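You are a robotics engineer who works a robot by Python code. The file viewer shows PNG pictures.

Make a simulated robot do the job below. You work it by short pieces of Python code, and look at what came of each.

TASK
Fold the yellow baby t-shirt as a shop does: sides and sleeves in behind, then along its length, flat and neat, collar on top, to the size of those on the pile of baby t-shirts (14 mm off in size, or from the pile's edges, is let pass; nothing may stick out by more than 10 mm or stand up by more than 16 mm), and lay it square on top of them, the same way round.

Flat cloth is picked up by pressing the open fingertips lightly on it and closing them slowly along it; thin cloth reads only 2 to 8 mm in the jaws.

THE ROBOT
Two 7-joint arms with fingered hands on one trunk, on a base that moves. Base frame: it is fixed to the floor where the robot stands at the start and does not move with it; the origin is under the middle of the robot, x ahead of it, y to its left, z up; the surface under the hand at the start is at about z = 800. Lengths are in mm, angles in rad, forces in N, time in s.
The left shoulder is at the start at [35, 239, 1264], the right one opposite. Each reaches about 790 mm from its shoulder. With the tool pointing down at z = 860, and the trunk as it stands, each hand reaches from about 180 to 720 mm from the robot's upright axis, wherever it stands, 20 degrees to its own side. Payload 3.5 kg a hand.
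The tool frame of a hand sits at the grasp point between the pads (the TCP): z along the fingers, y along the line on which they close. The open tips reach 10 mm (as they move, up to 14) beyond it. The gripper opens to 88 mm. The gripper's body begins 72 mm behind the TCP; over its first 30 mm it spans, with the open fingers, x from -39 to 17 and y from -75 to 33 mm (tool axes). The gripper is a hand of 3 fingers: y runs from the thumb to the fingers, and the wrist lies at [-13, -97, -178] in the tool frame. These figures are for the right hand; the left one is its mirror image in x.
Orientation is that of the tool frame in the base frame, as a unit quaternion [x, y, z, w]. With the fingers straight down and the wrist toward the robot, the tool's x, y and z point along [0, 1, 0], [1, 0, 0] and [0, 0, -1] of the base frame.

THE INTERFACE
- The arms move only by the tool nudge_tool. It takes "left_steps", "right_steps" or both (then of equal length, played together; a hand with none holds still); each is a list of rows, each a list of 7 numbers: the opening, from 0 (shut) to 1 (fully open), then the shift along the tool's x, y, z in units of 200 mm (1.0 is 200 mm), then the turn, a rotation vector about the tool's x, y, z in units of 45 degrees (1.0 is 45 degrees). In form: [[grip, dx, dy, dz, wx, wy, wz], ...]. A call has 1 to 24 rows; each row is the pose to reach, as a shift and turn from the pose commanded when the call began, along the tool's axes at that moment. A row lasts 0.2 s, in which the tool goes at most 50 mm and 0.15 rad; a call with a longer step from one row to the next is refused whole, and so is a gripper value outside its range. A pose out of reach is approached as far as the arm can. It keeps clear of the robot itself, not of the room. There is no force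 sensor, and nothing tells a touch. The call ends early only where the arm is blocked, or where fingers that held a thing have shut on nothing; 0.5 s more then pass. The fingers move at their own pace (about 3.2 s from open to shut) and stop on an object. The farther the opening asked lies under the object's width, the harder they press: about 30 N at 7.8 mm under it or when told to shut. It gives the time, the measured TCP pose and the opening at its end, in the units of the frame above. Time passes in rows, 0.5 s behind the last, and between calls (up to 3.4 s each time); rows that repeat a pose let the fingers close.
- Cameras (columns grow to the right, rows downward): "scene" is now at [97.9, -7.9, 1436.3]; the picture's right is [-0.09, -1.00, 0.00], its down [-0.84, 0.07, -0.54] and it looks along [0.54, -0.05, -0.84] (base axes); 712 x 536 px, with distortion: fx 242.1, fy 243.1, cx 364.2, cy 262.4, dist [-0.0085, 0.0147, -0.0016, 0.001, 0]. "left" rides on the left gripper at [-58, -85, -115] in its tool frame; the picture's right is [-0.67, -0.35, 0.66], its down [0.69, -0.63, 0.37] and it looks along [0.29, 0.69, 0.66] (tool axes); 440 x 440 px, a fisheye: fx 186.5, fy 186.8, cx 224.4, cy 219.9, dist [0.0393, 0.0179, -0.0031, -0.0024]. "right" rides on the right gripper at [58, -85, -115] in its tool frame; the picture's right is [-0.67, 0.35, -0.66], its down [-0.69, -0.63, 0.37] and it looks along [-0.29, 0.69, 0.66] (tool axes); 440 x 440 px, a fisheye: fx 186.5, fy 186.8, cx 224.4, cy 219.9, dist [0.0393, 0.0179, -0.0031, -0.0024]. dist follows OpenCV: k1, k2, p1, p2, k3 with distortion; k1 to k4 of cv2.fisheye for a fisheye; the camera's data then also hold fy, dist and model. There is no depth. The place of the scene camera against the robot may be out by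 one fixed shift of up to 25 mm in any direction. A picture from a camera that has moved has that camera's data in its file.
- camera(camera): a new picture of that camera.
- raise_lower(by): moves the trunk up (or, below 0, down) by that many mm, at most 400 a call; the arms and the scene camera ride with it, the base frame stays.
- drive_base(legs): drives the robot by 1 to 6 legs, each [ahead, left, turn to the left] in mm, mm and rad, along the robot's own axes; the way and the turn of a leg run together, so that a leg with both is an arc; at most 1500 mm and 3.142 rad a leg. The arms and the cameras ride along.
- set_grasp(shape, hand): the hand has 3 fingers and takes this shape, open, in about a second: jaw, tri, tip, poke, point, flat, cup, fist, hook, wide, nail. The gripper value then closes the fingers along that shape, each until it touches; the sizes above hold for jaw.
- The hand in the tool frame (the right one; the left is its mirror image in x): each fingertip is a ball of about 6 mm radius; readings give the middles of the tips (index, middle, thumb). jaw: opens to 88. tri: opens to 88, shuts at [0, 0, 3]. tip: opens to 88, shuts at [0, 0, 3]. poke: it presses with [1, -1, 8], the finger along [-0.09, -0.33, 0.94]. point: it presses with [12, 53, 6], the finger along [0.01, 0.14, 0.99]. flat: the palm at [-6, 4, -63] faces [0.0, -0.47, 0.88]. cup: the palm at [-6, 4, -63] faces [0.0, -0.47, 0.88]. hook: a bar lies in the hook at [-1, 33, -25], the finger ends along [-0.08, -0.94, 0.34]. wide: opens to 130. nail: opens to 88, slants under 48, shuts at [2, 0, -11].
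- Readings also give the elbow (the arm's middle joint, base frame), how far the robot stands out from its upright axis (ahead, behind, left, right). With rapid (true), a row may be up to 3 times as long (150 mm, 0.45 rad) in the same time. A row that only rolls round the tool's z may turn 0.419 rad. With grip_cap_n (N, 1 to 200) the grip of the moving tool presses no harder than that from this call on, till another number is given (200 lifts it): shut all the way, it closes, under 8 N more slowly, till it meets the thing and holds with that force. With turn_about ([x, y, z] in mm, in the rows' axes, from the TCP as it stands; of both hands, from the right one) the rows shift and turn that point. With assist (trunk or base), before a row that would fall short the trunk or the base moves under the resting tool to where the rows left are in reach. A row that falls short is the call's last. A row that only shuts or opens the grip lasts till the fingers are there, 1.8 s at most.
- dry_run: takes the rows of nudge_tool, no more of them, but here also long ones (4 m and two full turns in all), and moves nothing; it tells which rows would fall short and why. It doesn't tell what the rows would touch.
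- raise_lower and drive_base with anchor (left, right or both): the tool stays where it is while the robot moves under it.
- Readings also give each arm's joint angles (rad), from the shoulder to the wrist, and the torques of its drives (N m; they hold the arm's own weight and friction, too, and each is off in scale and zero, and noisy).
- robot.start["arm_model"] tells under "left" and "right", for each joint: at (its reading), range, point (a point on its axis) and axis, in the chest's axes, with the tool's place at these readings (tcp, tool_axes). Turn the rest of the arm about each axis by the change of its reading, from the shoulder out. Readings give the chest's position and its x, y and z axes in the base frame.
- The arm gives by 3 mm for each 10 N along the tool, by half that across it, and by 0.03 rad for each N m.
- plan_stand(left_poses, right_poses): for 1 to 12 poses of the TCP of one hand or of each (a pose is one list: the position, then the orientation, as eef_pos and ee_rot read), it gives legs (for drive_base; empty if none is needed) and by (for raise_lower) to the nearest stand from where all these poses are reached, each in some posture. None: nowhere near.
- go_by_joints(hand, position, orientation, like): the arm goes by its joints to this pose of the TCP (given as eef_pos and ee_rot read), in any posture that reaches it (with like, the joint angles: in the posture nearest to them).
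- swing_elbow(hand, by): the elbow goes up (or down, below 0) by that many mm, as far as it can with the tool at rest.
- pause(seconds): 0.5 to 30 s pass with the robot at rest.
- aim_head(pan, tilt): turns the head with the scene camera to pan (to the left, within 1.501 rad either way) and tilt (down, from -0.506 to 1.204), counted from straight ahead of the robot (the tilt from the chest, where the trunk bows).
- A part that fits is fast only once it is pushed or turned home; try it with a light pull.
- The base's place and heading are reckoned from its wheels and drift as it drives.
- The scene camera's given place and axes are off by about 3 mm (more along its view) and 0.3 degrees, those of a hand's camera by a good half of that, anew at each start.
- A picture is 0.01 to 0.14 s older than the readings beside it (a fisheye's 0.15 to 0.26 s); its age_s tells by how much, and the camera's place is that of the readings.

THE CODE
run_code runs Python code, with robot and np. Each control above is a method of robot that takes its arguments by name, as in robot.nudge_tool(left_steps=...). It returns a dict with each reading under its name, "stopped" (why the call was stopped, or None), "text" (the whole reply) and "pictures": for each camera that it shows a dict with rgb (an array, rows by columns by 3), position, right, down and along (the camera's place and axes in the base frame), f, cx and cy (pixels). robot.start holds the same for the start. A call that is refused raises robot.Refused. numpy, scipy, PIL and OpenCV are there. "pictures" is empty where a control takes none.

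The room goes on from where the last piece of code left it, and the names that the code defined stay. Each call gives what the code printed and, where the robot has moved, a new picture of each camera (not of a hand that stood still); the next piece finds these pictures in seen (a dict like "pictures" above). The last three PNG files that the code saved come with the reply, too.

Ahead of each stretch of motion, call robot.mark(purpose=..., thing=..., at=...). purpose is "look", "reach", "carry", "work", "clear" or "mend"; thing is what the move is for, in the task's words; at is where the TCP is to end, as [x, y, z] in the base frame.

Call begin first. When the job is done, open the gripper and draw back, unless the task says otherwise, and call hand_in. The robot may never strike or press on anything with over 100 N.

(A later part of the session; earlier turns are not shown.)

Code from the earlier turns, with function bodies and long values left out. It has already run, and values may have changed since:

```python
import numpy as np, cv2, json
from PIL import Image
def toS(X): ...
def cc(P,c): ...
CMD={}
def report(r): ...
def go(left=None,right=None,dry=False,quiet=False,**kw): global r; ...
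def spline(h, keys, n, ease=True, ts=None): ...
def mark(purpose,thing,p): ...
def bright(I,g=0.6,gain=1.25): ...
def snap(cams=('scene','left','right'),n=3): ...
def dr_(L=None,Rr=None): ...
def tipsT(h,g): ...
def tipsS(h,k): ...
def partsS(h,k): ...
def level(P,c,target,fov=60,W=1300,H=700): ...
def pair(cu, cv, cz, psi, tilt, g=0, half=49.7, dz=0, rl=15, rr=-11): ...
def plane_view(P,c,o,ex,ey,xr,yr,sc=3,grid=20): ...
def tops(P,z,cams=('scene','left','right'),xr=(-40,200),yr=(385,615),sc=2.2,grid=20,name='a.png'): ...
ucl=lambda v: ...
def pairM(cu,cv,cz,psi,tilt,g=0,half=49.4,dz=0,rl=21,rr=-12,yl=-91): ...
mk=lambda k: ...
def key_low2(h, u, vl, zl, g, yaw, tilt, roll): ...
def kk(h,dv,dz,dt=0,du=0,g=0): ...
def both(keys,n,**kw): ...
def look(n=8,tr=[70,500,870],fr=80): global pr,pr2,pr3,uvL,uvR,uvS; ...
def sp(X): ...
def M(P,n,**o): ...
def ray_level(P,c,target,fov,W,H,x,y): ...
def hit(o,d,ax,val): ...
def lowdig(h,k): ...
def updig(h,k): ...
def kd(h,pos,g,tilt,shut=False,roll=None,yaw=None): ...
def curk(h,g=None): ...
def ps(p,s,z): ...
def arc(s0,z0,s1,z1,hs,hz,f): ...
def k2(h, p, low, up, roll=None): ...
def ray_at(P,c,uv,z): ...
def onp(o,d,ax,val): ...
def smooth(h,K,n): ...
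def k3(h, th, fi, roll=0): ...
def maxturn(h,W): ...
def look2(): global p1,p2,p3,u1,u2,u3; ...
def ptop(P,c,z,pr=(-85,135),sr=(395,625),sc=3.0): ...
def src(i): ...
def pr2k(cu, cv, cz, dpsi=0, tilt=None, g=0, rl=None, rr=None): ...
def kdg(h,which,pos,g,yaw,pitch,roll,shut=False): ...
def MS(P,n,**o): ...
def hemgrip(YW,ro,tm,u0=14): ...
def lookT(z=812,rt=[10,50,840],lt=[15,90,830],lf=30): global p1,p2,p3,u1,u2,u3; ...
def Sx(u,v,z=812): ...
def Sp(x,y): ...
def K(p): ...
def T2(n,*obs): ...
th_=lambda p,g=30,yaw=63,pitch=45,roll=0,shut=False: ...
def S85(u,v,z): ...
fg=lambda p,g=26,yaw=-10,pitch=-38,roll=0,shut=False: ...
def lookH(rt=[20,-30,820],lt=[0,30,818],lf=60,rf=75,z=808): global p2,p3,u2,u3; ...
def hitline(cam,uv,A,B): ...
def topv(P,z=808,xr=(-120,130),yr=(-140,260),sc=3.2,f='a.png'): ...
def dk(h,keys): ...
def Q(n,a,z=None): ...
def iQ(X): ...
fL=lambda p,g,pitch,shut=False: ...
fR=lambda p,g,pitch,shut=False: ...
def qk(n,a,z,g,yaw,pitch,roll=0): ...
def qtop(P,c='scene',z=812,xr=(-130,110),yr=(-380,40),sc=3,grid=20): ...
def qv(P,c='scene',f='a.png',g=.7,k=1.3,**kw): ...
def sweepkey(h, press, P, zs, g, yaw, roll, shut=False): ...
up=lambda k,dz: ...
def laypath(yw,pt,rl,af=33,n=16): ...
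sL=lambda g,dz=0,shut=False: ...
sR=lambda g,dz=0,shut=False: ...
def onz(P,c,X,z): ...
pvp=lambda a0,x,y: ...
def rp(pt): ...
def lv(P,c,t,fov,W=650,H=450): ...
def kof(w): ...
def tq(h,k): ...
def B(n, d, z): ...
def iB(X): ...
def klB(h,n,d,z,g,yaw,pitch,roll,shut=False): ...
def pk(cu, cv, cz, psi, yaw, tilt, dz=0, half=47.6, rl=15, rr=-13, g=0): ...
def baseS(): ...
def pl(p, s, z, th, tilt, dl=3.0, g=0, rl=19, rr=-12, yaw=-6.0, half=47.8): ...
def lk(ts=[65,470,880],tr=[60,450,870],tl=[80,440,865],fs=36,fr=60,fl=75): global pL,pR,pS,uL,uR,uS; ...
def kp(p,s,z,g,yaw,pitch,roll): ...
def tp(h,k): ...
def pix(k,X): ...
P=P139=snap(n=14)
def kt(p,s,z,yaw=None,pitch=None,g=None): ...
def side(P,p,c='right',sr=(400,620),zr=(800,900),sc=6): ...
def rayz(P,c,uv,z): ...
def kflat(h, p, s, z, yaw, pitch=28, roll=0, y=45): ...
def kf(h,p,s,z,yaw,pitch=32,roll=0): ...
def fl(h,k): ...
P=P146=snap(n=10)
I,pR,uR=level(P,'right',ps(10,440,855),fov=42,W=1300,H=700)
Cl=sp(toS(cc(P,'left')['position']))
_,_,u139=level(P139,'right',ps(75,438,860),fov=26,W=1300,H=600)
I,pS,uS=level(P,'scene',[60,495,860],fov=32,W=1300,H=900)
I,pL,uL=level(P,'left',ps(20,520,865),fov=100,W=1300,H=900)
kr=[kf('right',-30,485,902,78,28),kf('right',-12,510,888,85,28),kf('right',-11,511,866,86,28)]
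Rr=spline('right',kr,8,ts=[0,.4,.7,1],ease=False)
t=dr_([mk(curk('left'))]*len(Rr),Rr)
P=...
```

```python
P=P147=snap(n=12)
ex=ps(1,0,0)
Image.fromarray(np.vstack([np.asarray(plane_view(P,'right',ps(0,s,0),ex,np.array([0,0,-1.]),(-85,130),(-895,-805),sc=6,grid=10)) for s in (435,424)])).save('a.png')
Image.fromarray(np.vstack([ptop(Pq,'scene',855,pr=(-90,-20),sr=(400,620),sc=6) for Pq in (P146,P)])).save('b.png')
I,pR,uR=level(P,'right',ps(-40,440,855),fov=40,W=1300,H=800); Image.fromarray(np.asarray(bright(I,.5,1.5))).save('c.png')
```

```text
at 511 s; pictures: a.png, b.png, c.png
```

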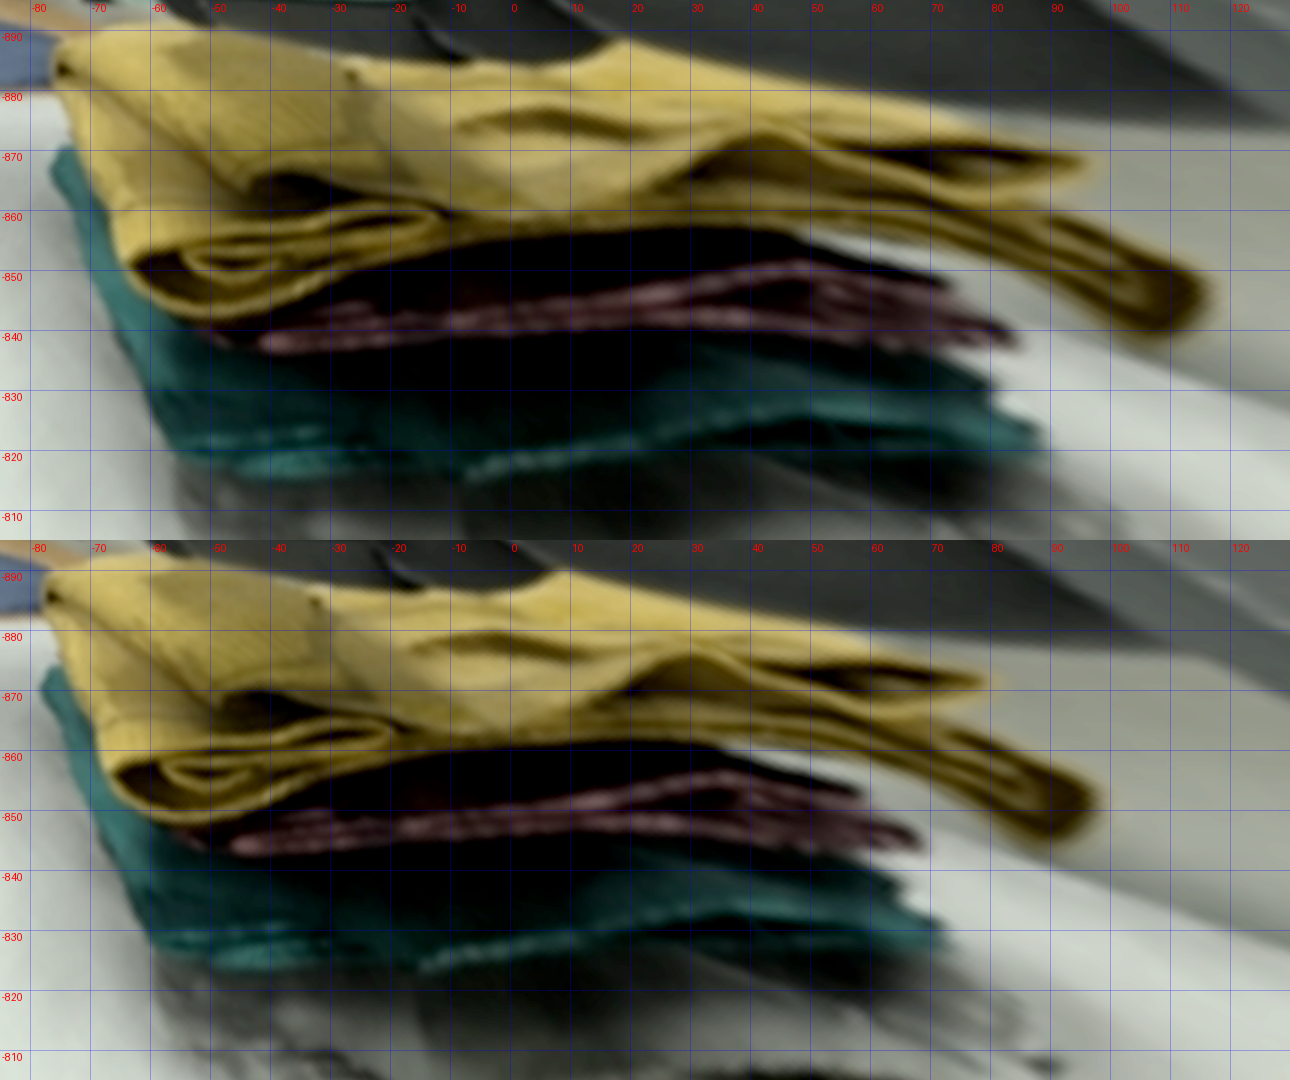

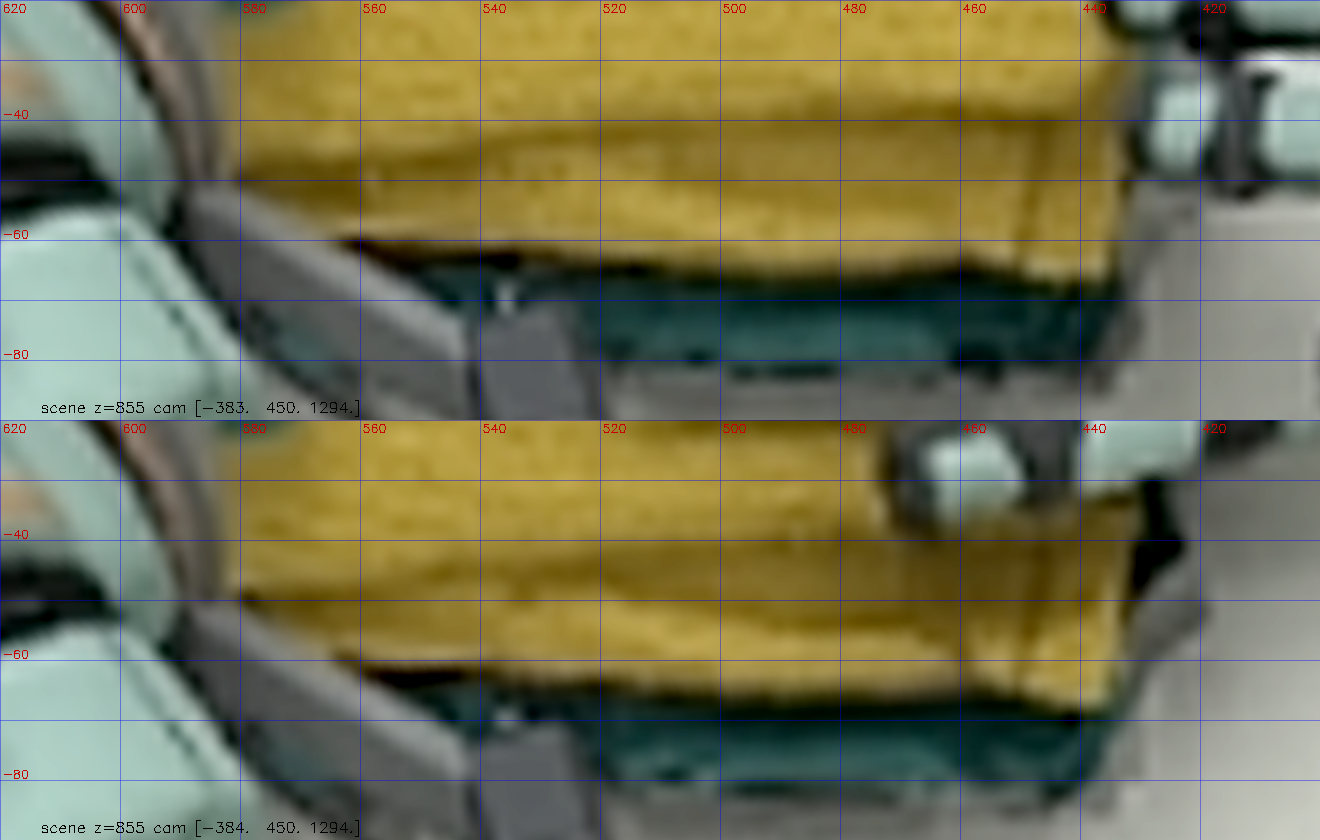

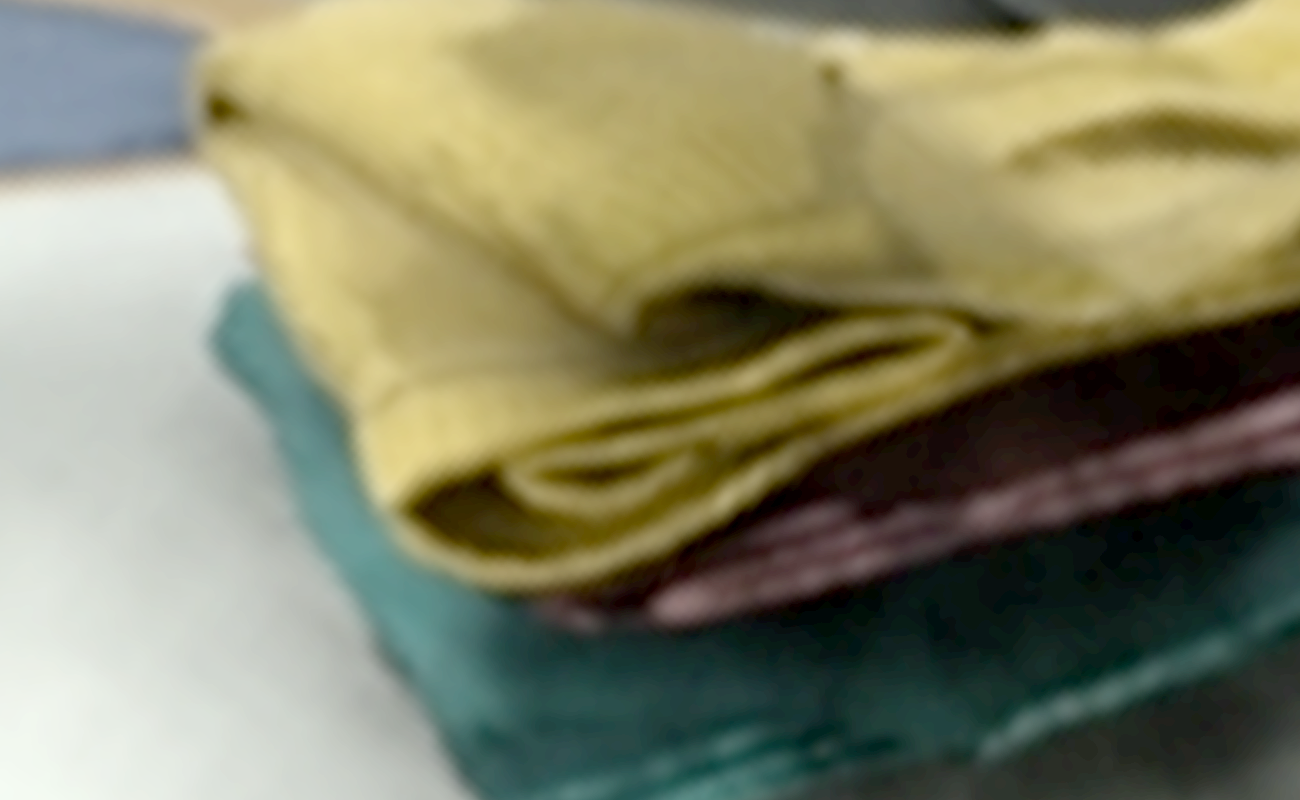

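```python
YT,PT=18,55
kstart=kdg('right','thumb',ps(-92,434,872),88,YT,PT,0)
print(sp(kstart[:3]),tp('right',kstart),{n:sp(v).round().tolist() for n,v in partsS('right',kstart).items()})
k0=curk('right')
kr=[tuple(ps(-40,436,878))+(88,66,35,0),tuple(ps(-58,440,905))+(88,40,47,0),kstart]
Rr=spline('right',kr,12,ts=[0,.3,.66,1],ease=False)
kl=[kf('left',82,589,895,-6,28),kf('left',82,589,868,-6,28),kf('left',82,589,856,-6,28)]
L=spline('left',kl,12,ts=[0,.4,.75,1],ease=False)
for a,b in zip(L,Rr): print(fl('left',kof(a))[2],fl('left',kof(a))[5],'|',fl('right',kof(b)))
print(maxturn('right',Rr))
ex_=[mk(kdg('right','thumb',ps(*x),g,YT,PT,0)) for x,g in (((-58,447,848),50),((-33,447,848),14),((-45,447,867),7),((-80,435,875),30))]
t=dr_(L+[L[-1]]*4,Rr+ex_); print(t)
print({n:sp(v).round().tolist() for n,v in partsS('right',kof(ex_[0])).items()})
```

```text
[-67.2 445.2 915.2] [[-40.0, 463.0, 954.0], [-35.0, 450.0, 954.0], [-92.0, 434.0, 872.0]] {'cam': [-222.0, 440.0, 912.0], 'c1': [-167.0, 418.0, 895.0], 'c2': [-144.0, 368.0, 895.0], 'c3': [-111.0, 445.0, 984.0], 'wrist': [-245.0, 351.0, 938.0]}
[34.0, 542.0, 904.0] [-117.0, 521.0, 911.0] | [[-37.0, 500.0, 909.0], [-18.0, 506.0, 910.0], [-70.0, 462.0, 910.0], [-30.0, 411.0, 911.0], [-37.0, 266.0, 961.0], [-104.0, 314.0, 912.0]]
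[34.0, 541.0, 903.0] [-117.0, 521.0, 910.0] | [[-35.0, 496.0, 921.0], [-15.0, 501.0, 922.0], [-70.0, 462.0, 920.0], [-35.0, 407.0, 920.0], [-53.0, 262.0, 965.0], [-116.0, 317.0, 918.0]]
[34.0, 541.0, 901.0] [-117.0, 521.0, 908.0] | [[-33.0, 493.0, 932.0], [-13.0, 496.0, 933.0], [-71.0, 462.0, 930.0], [-41.0, 404.0, 928.0], [-71.0, 260.0, 968.0], [-129.0, 321.0, 922.0]]
[34.0, 541.0, 899.0] [-117.0, 521.0, 906.0] | [[-32.0, 490.0, 942.0], [-11.0, 491.0, 943.0], [-73.0, 462.0, 938.0], [-47.0, 402.0, 934.0], [-92.0, 260.0, 968.0], [-142.0, 328.0, 924.0]]
[34.0, 541.0, 896.0] [-117.0, 521.0, 903.0] | [[-32.0, 486.0, 952.0], [-11.0, 485.0, 954.0], [-75.0, 463.0, 946.0], [-56.0, 401.0, 940.0], [-115.0, 262.0, 967.0], [-158.0, 337.0, 925.0]]
[34.0, 541.0, 891.0] [-117.0, 521.0, 898.0] | [[-33.0, 482.0, 961.0], [-12.0, 480.0, 964.0], [-78.0, 464.0, 954.0], [-66.0, 401.0, 945.0], [-140.0, 269.0, 964.0], [-174.0, 350.0, 924.0]]
[34.0, 541.0, 884.0] [-117.0, 521.0, 890.0] | [[-35.0, 479.0, 969.0], [-15.0, 474.0, 972.0], [-82.0, 466.0, 960.0], [-76.0, 403.0, 949.0], [-165.0, 278.0, 960.0], [-188.0, 364.0, 923.0]]
[34.0, 541.0, 876.0] [-117.0, 521.0, 883.0] | [[-36.0, 476.0, 975.0], [-17.0, 468.0, 978.0], [-84.0, 468.0, 964.0], [-84.0, 405.0, 951.0], [-186.0, 290.0, 955.0], [-199.0, 379.0, 921.0]]
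[34.0, 541.0, 870.0] [-117.0, 521.0, 876.0] | [[-38.0, 473.0, 980.0], [-20.0, 464.0, 984.0], [-86.0, 470.0, 968.0], [-92.0, 408.0, 953.0], [-204.0, 304.0, 951.0], [-207.0, 394.0, 919.0]]
[34.0, 541.0, 865.0] [-117.0, 521.0, 872.0] | [[-40.0, 470.0, 985.0], [-22.0, 459.0, 988.0], [-87.0, 473.0, 971.0], [-98.0, 411.0, 954.0], [-220.0, 318.0, 947.0], [-214.0, 409.0, 917.0]]
[34.0, 541.0, 861.0] [-117.0, 521.0, 868.0] | [[-41.0, 468.0, 988.0], [-25.0, 455.0, 992.0], [-88.0, 475.0, 973.0], [-105.0, 415.0, 955.0], [-234.0, 334.0, 942.0], [-219.0, 424.0, 914.0]]
[34.0, 541.0, 858.0] [-117.0, 521.0, 864.0] | [[-43.0, 466.0, 990.0], [-28.0, 452.0, 994.0], [-88.0, 478.0, 974.0], [-110.0, 420.0, 955.0], [-246.0, 351.0, 938.0], [-221.0, 440.0, 912.0]]
0.12101464464334956
every row is in reach
{'cam': [-198.0, 448.0, 872.0], 'c1': [-143.0, 427.0, 856.0], 'c2': [-120.0, 376.0, 856.0], 'c3': [-86.0, 452.0, 944.0], 'wrist': [-221.0, 359.0, 898.0]}
at 511 s; pictures: scene
```

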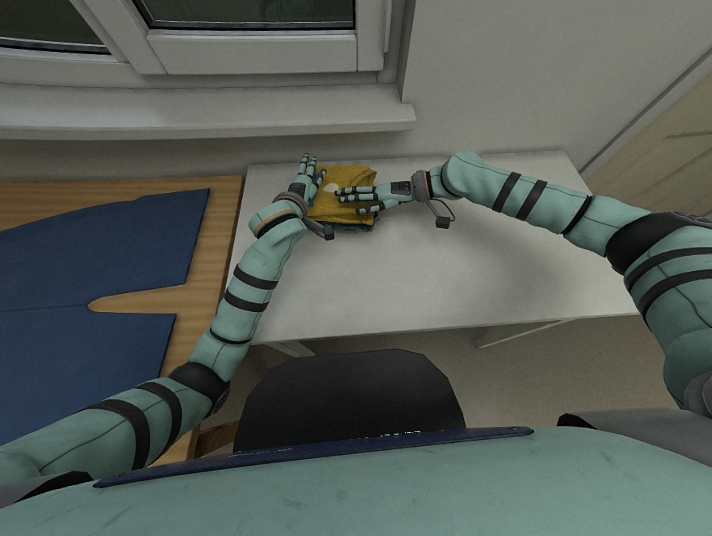

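```python
mark('work','press the fold end of the yellow t-shirt flat, and reach for its near shoulder',kstart[:3])
go(L,Rr)
r=robot.set_grasp(shape='jaw',hand='right'); CMD['right'][2]=88; report(r)
P148=lk(ts=[40,485,860],tr=ps(-40,470,858),tl=ps(-40,480,855),fs=36,fr=70,fl=110); P=P148
for c in P: print(c,sp(toS(cc(P,c)['position'])))
```

```text
["left joints allow a turn about the tool's z of: [1.396, -0.524]", "right joints allow a turn about the tool's z of: [2.094, -2.618]"]
t 513.6 stopped None chest z 1148.6
left S [ 73.  574.8 802.8] cmd [ 74.4 574.5 802.8] ypr [-6.1 27.8 -0.2] open 0.0 q [0.42, 0.24, -0.57, 1.77, -0.07, -1.11, 1.09]
    tips [[133.7, 557.9, 859.2], [145.2, 576.1, 859.7], [92.8, 538.5, 861.1]] tool [[-10.4, 81.2, -20.9], [9.0, 89.9, -17.0], [-34.1, 48.0, -40.5]] tq [7.07, 1.04, 3.29, 4.85, -0.01, 0.16, -0.04]
right S [-19.6 448.9 915.3] cmd [-18.7 449.8 915.2] ypr [17.8 54.6  0.1] open 0.0 q [0.84, 0.83, -1.4, 2.25, 1.86, 1.54, -1.92]
    tips [[5.1, 467.9, 993.8], [19.9, 452.2, 996.8], [-35.3, 479.7, 977.3]] tool [[10.5, 81.0, -21.4], [-9.0, 88.8, -15.7], [34.1, 47.4, -40.3]] tq [8.42, 3.22, 3.22, 2.66, -0.63, -0.25, 0.05]
t 514.5 stopped None chest z 1148.6
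left S [ 73.2 574.8 802.5] cmd [ 74.4 574.5 802.8] ypr [-6.1 27.8 -0.2] open 80.5 q [0.42, 0.24, -0.57, 1.77, -0.07, -1.11, 1.09]
    tips [[133.8, 557.9, 858.9], [145.4, 576.2, 859.4], [93.2, 539.4, 859.1]] tool [[-10.4, 81.2, -20.9], [9.0, 89.9, -17.0], [-33.2, 47.3, -38.9]] tq [7.53, 0.37, 3.32, 5.7, -0.11, 0.16, -0.02]
right S [-19.4 448.9 915.2] cmd [-18.7 449.8 915.2] ypr [18.1 54.6 -0. ] open 82.8 q [0.84, 0.83, -1.4, 2.25, 1.86, 1.54, -1.92]
    tips [[6.9, 462.8, 953.0], [13.6, 450.3, 955.2], [-43.2, 448.4, 877.7]] tool [[5.1, 47.8, 2.1], [-8.9, 51.1, 2.8], [6.9, -43.7, 3.2]] tq [8.67, 3.91, 3.21, 2.97, -0.54, -0.19, 0.04]
scene [-383.8  450.3 1293.7]
left [-120.4  523.6  862. ]
right [-224.7  439.   913.3]
at 515 s; pictures: scene, right, left, a.png, b.png, c.png
```

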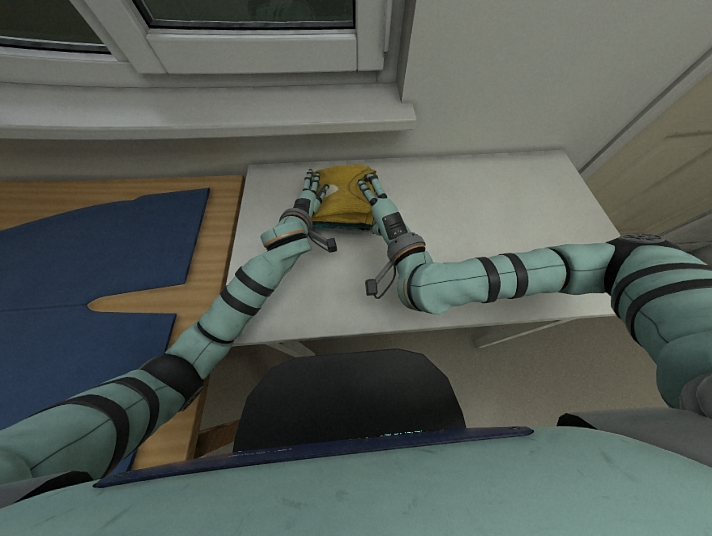

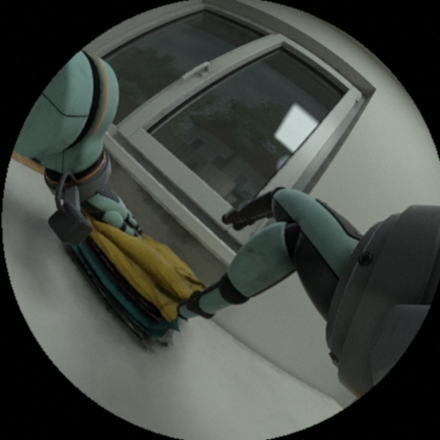

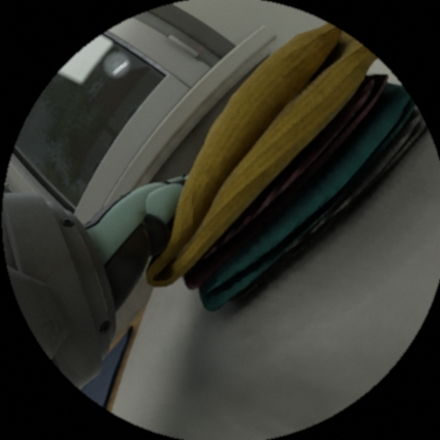

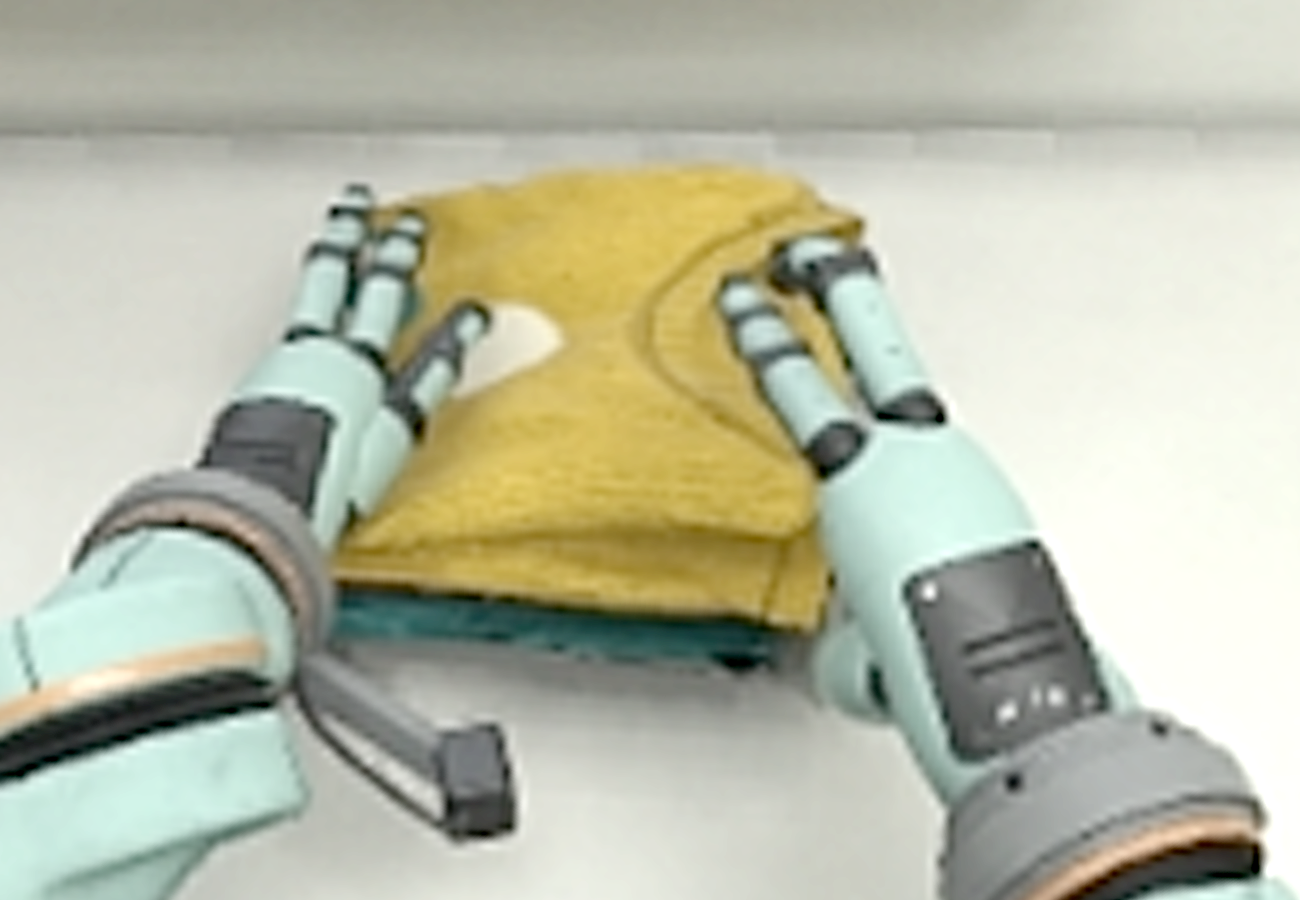

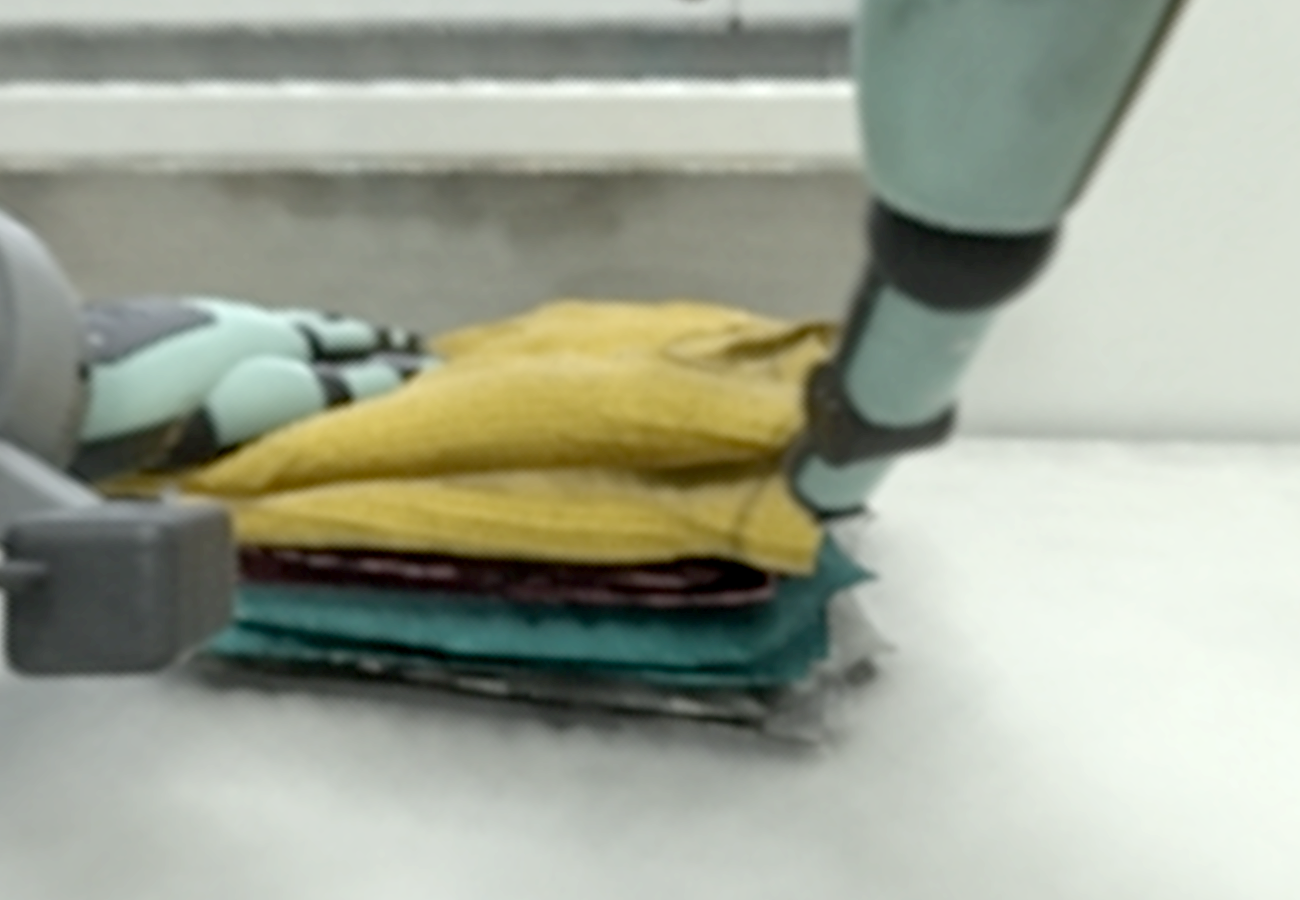

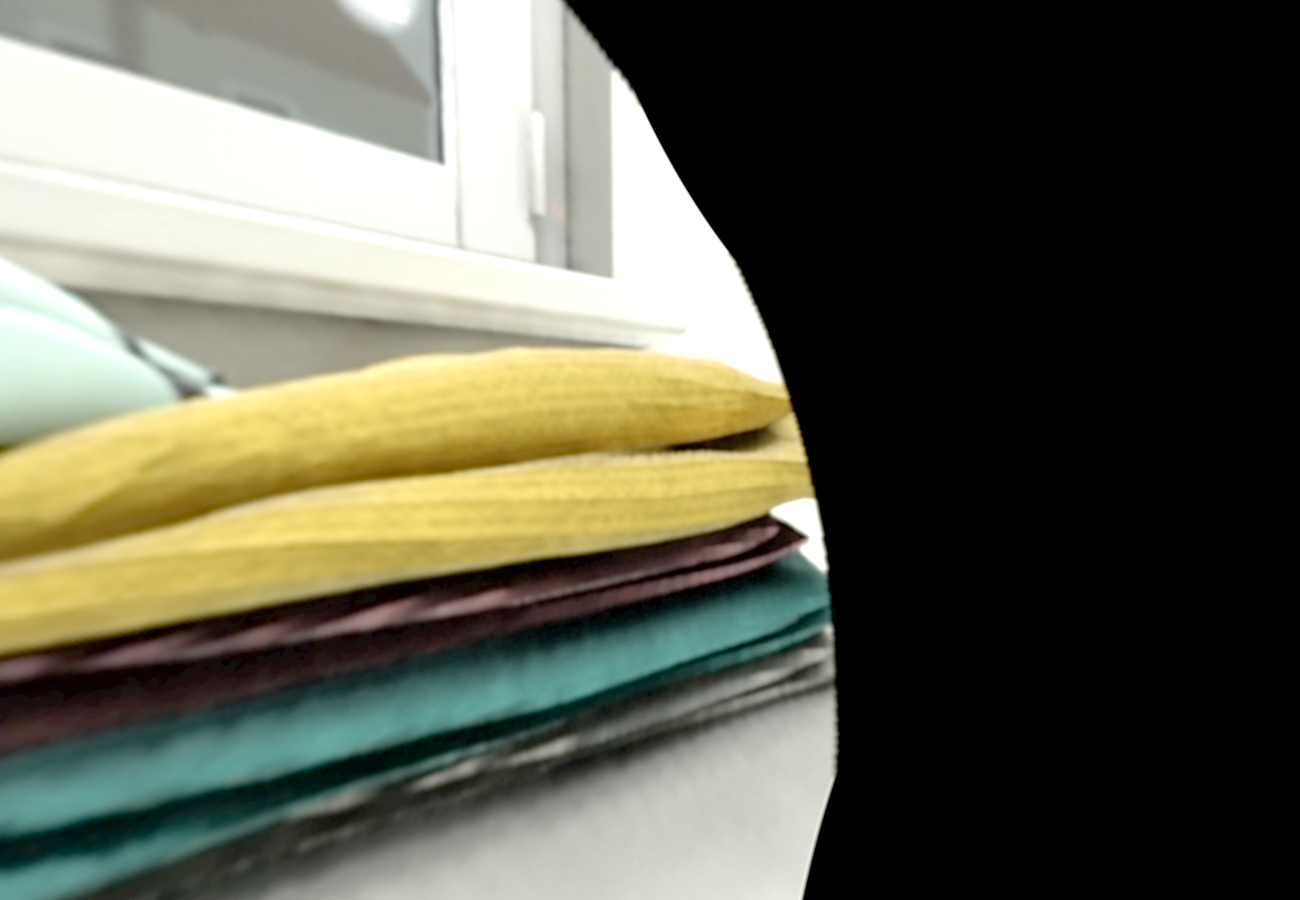

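```python
def kt2(p,s,z,g,shut=False): return kdg('right','thumb',ps(p,s,z),g,YT,PT,0,shut=shut)
Rr=spline('right',[kt2(-74,442,871,68),kt2(-61,445,863,52)],7,ts=[0,.55,1],ease=False)
seq=[(-59,445,853,50),(-57,445,848.5,47),(-53,445,848,44),(-49,445,847.5,41),(-45,445,847.5,38),(-41,445.5,848,35),(-37,446,848.5,32),(-33,446.5,849,28),(-31.5,447,853,23),(-31.5,447,857,18),(-31.5,447,861,12.5)]
Rr+=[mk(kt2(*x)) for x in seq]+[mk(kt2(-31.5,447,z,g,True)) for z,g in ((864,9),(865.5,7),(866,7),(866,7))]
for b in Rr: print(tp('right',kof(b)),round(b[2]))
t=dr_([mk(curk('left'))]*len(Rr),Rr); print(t)
if t.startswith('every row'):
    mark('work','tuck in the hem corner and pinch the near shoulder of the yellow t-shirt',kt2(-31.5,447,866,7)[:3])
    go(None,Rr,grip_cap_n=8)
    P149=lk(ts=[40,485,860],tr=ps(-40,470,858),tl=ps(-45,470,858),fs=36,fr=70,fl=90); P=P149
```

```text
[[-38.0, 464.0, 950.0], [-33.0, 451.0, 950.0], [-87.0, 437.0, 873.0]] 83
[[-36.0, 465.0, 945.0], [-31.0, 452.0, 946.0], [-82.0, 439.0, 872.0]] 78
[[-34.0, 466.0, 940.0], [-29.0, 453.0, 941.0], [-78.0, 441.0, 872.0]] 72
[[-32.0, 466.0, 935.0], [-27.0, 453.0, 936.0], [-73.0, 442.0, 871.0]] 67
[[-31.0, 466.0, 929.0], [-26.0, 453.0, 930.0], [-69.0, 443.0, 869.0]] 62
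[[-29.0, 466.0, 922.0], [-24.0, 453.0, 923.0], [-65.0, 444.0, 866.0]] 57
[[-28.0, 465.0, 915.0], [-23.0, 452.0, 916.0], [-61.0, 445.0, 863.0]] 52
[[-27.0, 465.0, 903.0], [-22.0, 452.0, 904.0], [-59.0, 445.0, 853.0]] 50
[[-26.0, 464.0, 896.0], [-21.0, 451.0, 897.0], [-57.0, 445.0, 848.0]] 47
[[-24.0, 464.0, 894.0], [-19.0, 450.0, 894.0], [-53.0, 445.0, 848.0]] 44
[[-22.0, 463.0, 890.0], [-16.0, 450.0, 891.0], [-49.0, 445.0, 848.0]] 41
[[-19.0, 462.0, 888.0], [-14.0, 449.0, 888.0], [-45.0, 445.0, 848.0]] 38
[[-17.0, 462.0, 886.0], [-12.0, 449.0, 887.0], [-41.0, 446.0, 848.0]] 35
[[-14.0, 462.0, 884.0], [-9.0, 449.0, 885.0], [-37.0, 446.0, 848.0]] 32
[[-12.0, 461.0, 881.0], [-7.0, 448.0, 882.0], [-33.0, 446.0, 849.0]] 28
[[-14.0, 460.0, 881.0], [-8.0, 448.0, 882.0], [-32.0, 447.0, 853.0]] 23
[[-16.0, 459.0, 881.0], [-11.0, 446.0, 882.0], [-32.0, 447.0, 857.0]] 18
[[-19.0, 458.0, 881.0], [-14.0, 445.0, 881.0], [-32.0, 447.0, 861.0]] 12
[[-23.0, 456.0, 877.0], [-18.0, 443.0, 878.0], [-29.0, 448.0, 868.0]] 0
[[-24.0, 456.0, 878.0], [-19.0, 443.0, 878.0], [-30.0, 448.0, 868.0]] 0
[[-24.0, 456.0, 878.0], [-19.0, 443.0, 879.0], [-30.0, 448.0, 869.0]] 0
[[-24.0, 456.0, 878.0], [-19.0, 443.0, 879.0], [-30.0, 448.0, 869.0]] 0
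every row is in reach
["right joints allow a turn about the tool's z of: [3.142, -2.618]"]
t 520.0 stopped None chest z 1148.8
left S [ 73.2 574.8 802.6] cmd [ 74.4 574.5 802.8] ypr [-6.1 27.8 -0.2] open 80.5 q [0.42, 0.24, -0.57, 1.77, -0.07, -1.11, 1.09]
    tips [[132.5, 559.6, 858.6], [145.4, 576.2, 859.5], [93.6, 539.4, 860.1]] tool [[-8.9, 79.7, -21.3], [9.0, 89.9, -17.0], [-33.2, 48.1, -39.5]] tq [7.48, 0.33, 3.54, 5.58, -0.12, 0.22, -0.01]
right S [ 19.9 448.1 876.3] cmd [ 20.7 449.  876. ] ypr [18.1 54.6 -0. ] open 0.0 q [0.87, 0.8, -1.43, 2.03, 1.86, 1.43, -1.72]
    tips [[23.2, 455.1, 876.8], [27.8, 440.9, 876.8], [17.1, 447.3, 865.9]] tool [[5.6, 3.5, 4.1], [-9.3, 3.5, 4.1], [0.1, -10.1, 3.7]] tq [9.68, 3.86, 3.53, 2.45, -0.56, -0.11, 0.0]
at 520 s; pictures: scene, right, left, a.png, b.png, c.png
```

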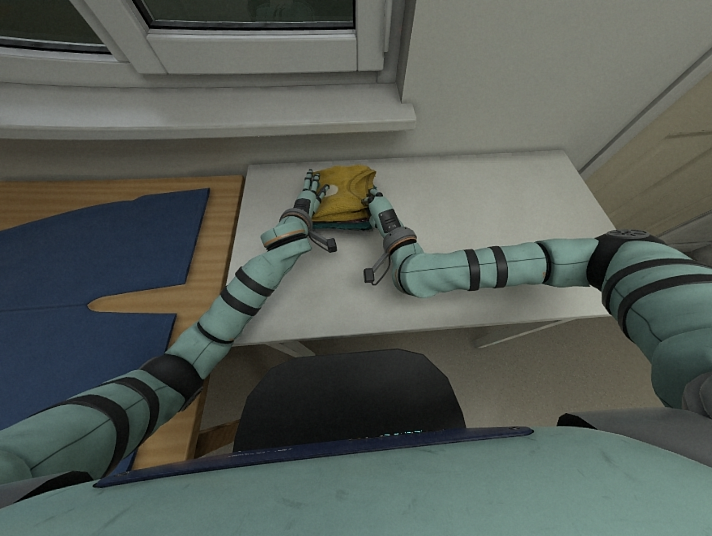

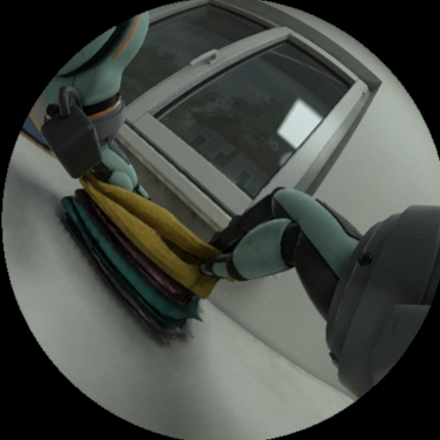

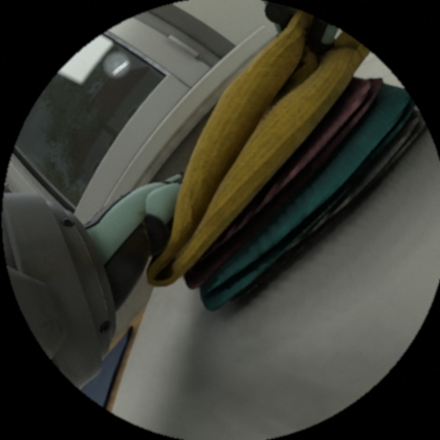

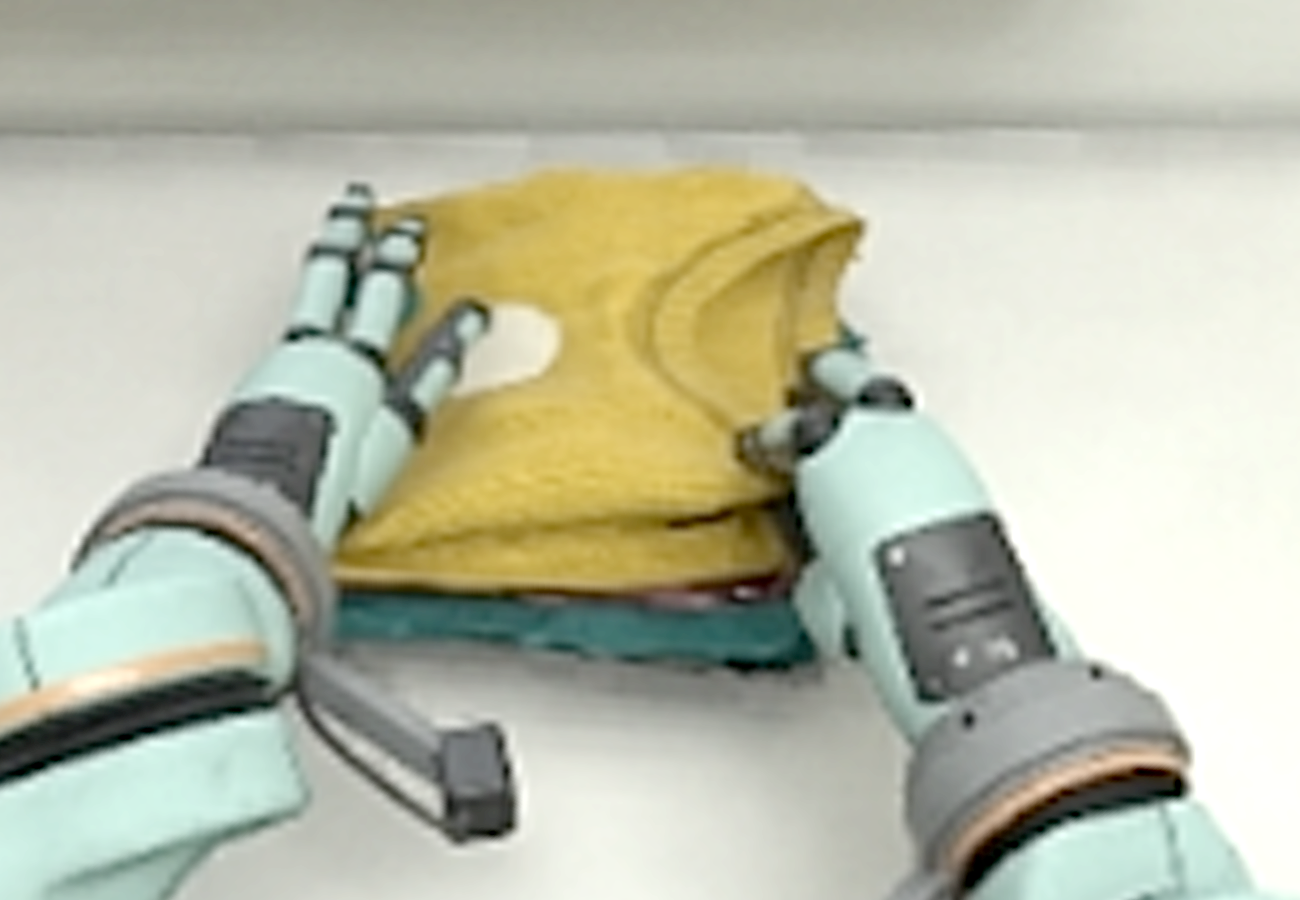

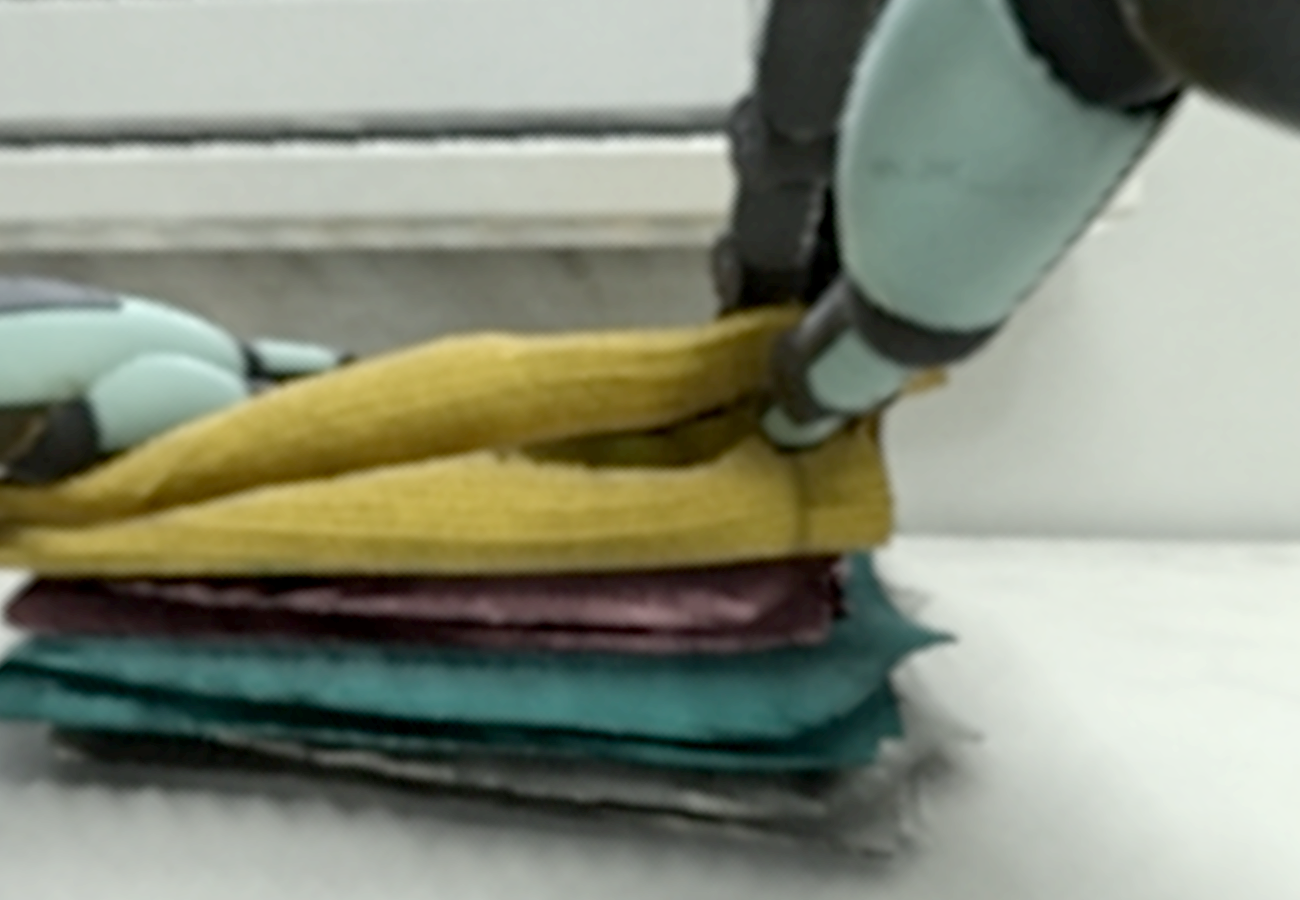

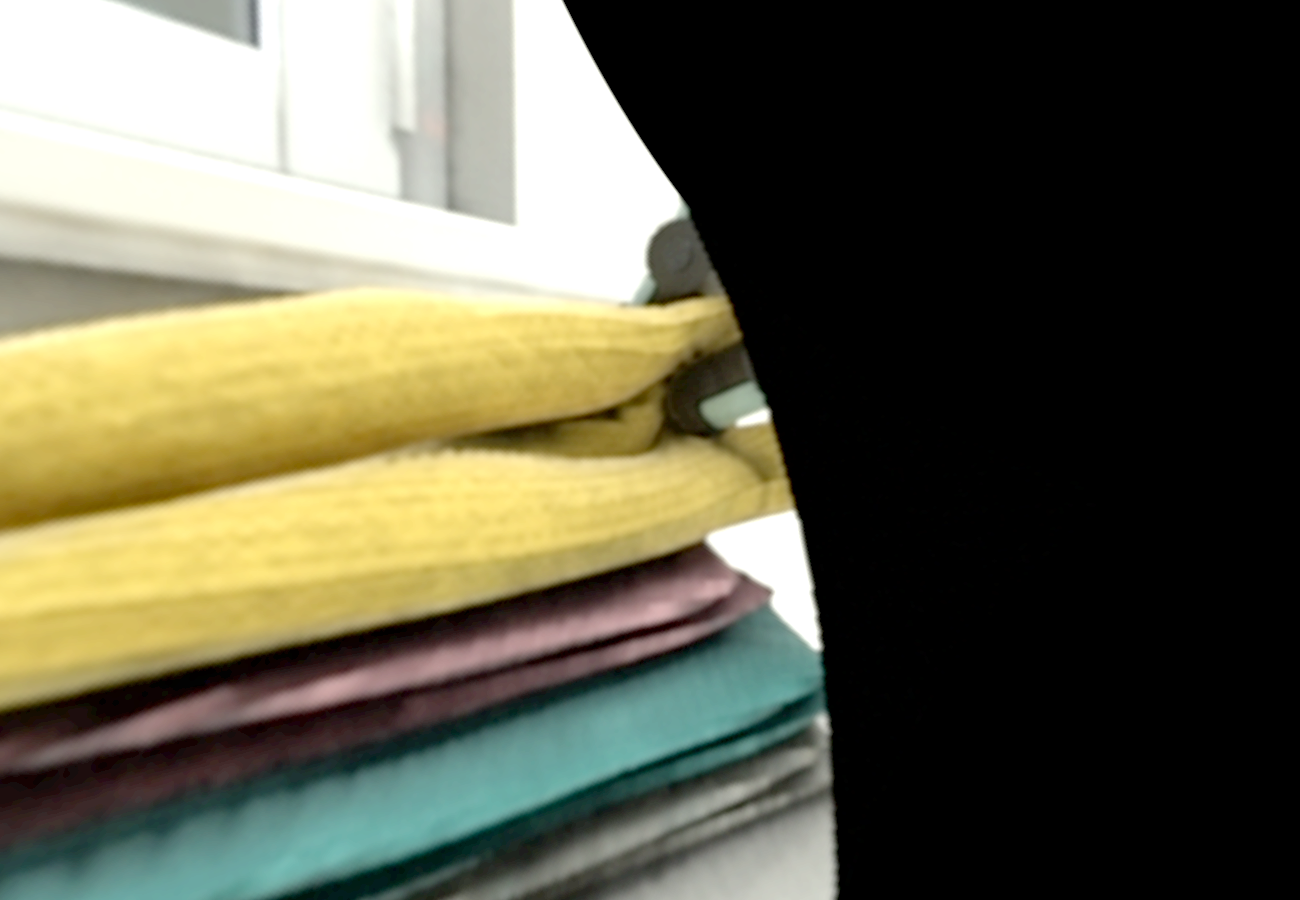

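```python
P=P149=snap(n=12)
I,pL,uL=level(P,'left',ps(-35,455,865),fov=36,W=1300,H=800); Image.fromarray(np.asarray(bright(I,.55,1.5))).save('a.png')
I,pR,uR=level(P,'right',ps(-35,455,865),fov=28,W=1300,H=800); Image.fromarray(np.asarray(bright(I,.55,1.5))).save('b.png')
Image.fromarray(np.vstack([ptop(Pq,'scene',855,pr=(-90,0),sr=(400,620),sc=5) for Pq in (P148,P)])).save('c.png')
print(r['right_opening'])
```

```text
0.0
at 520 s; pictures: a.png, b.png, c.png
```

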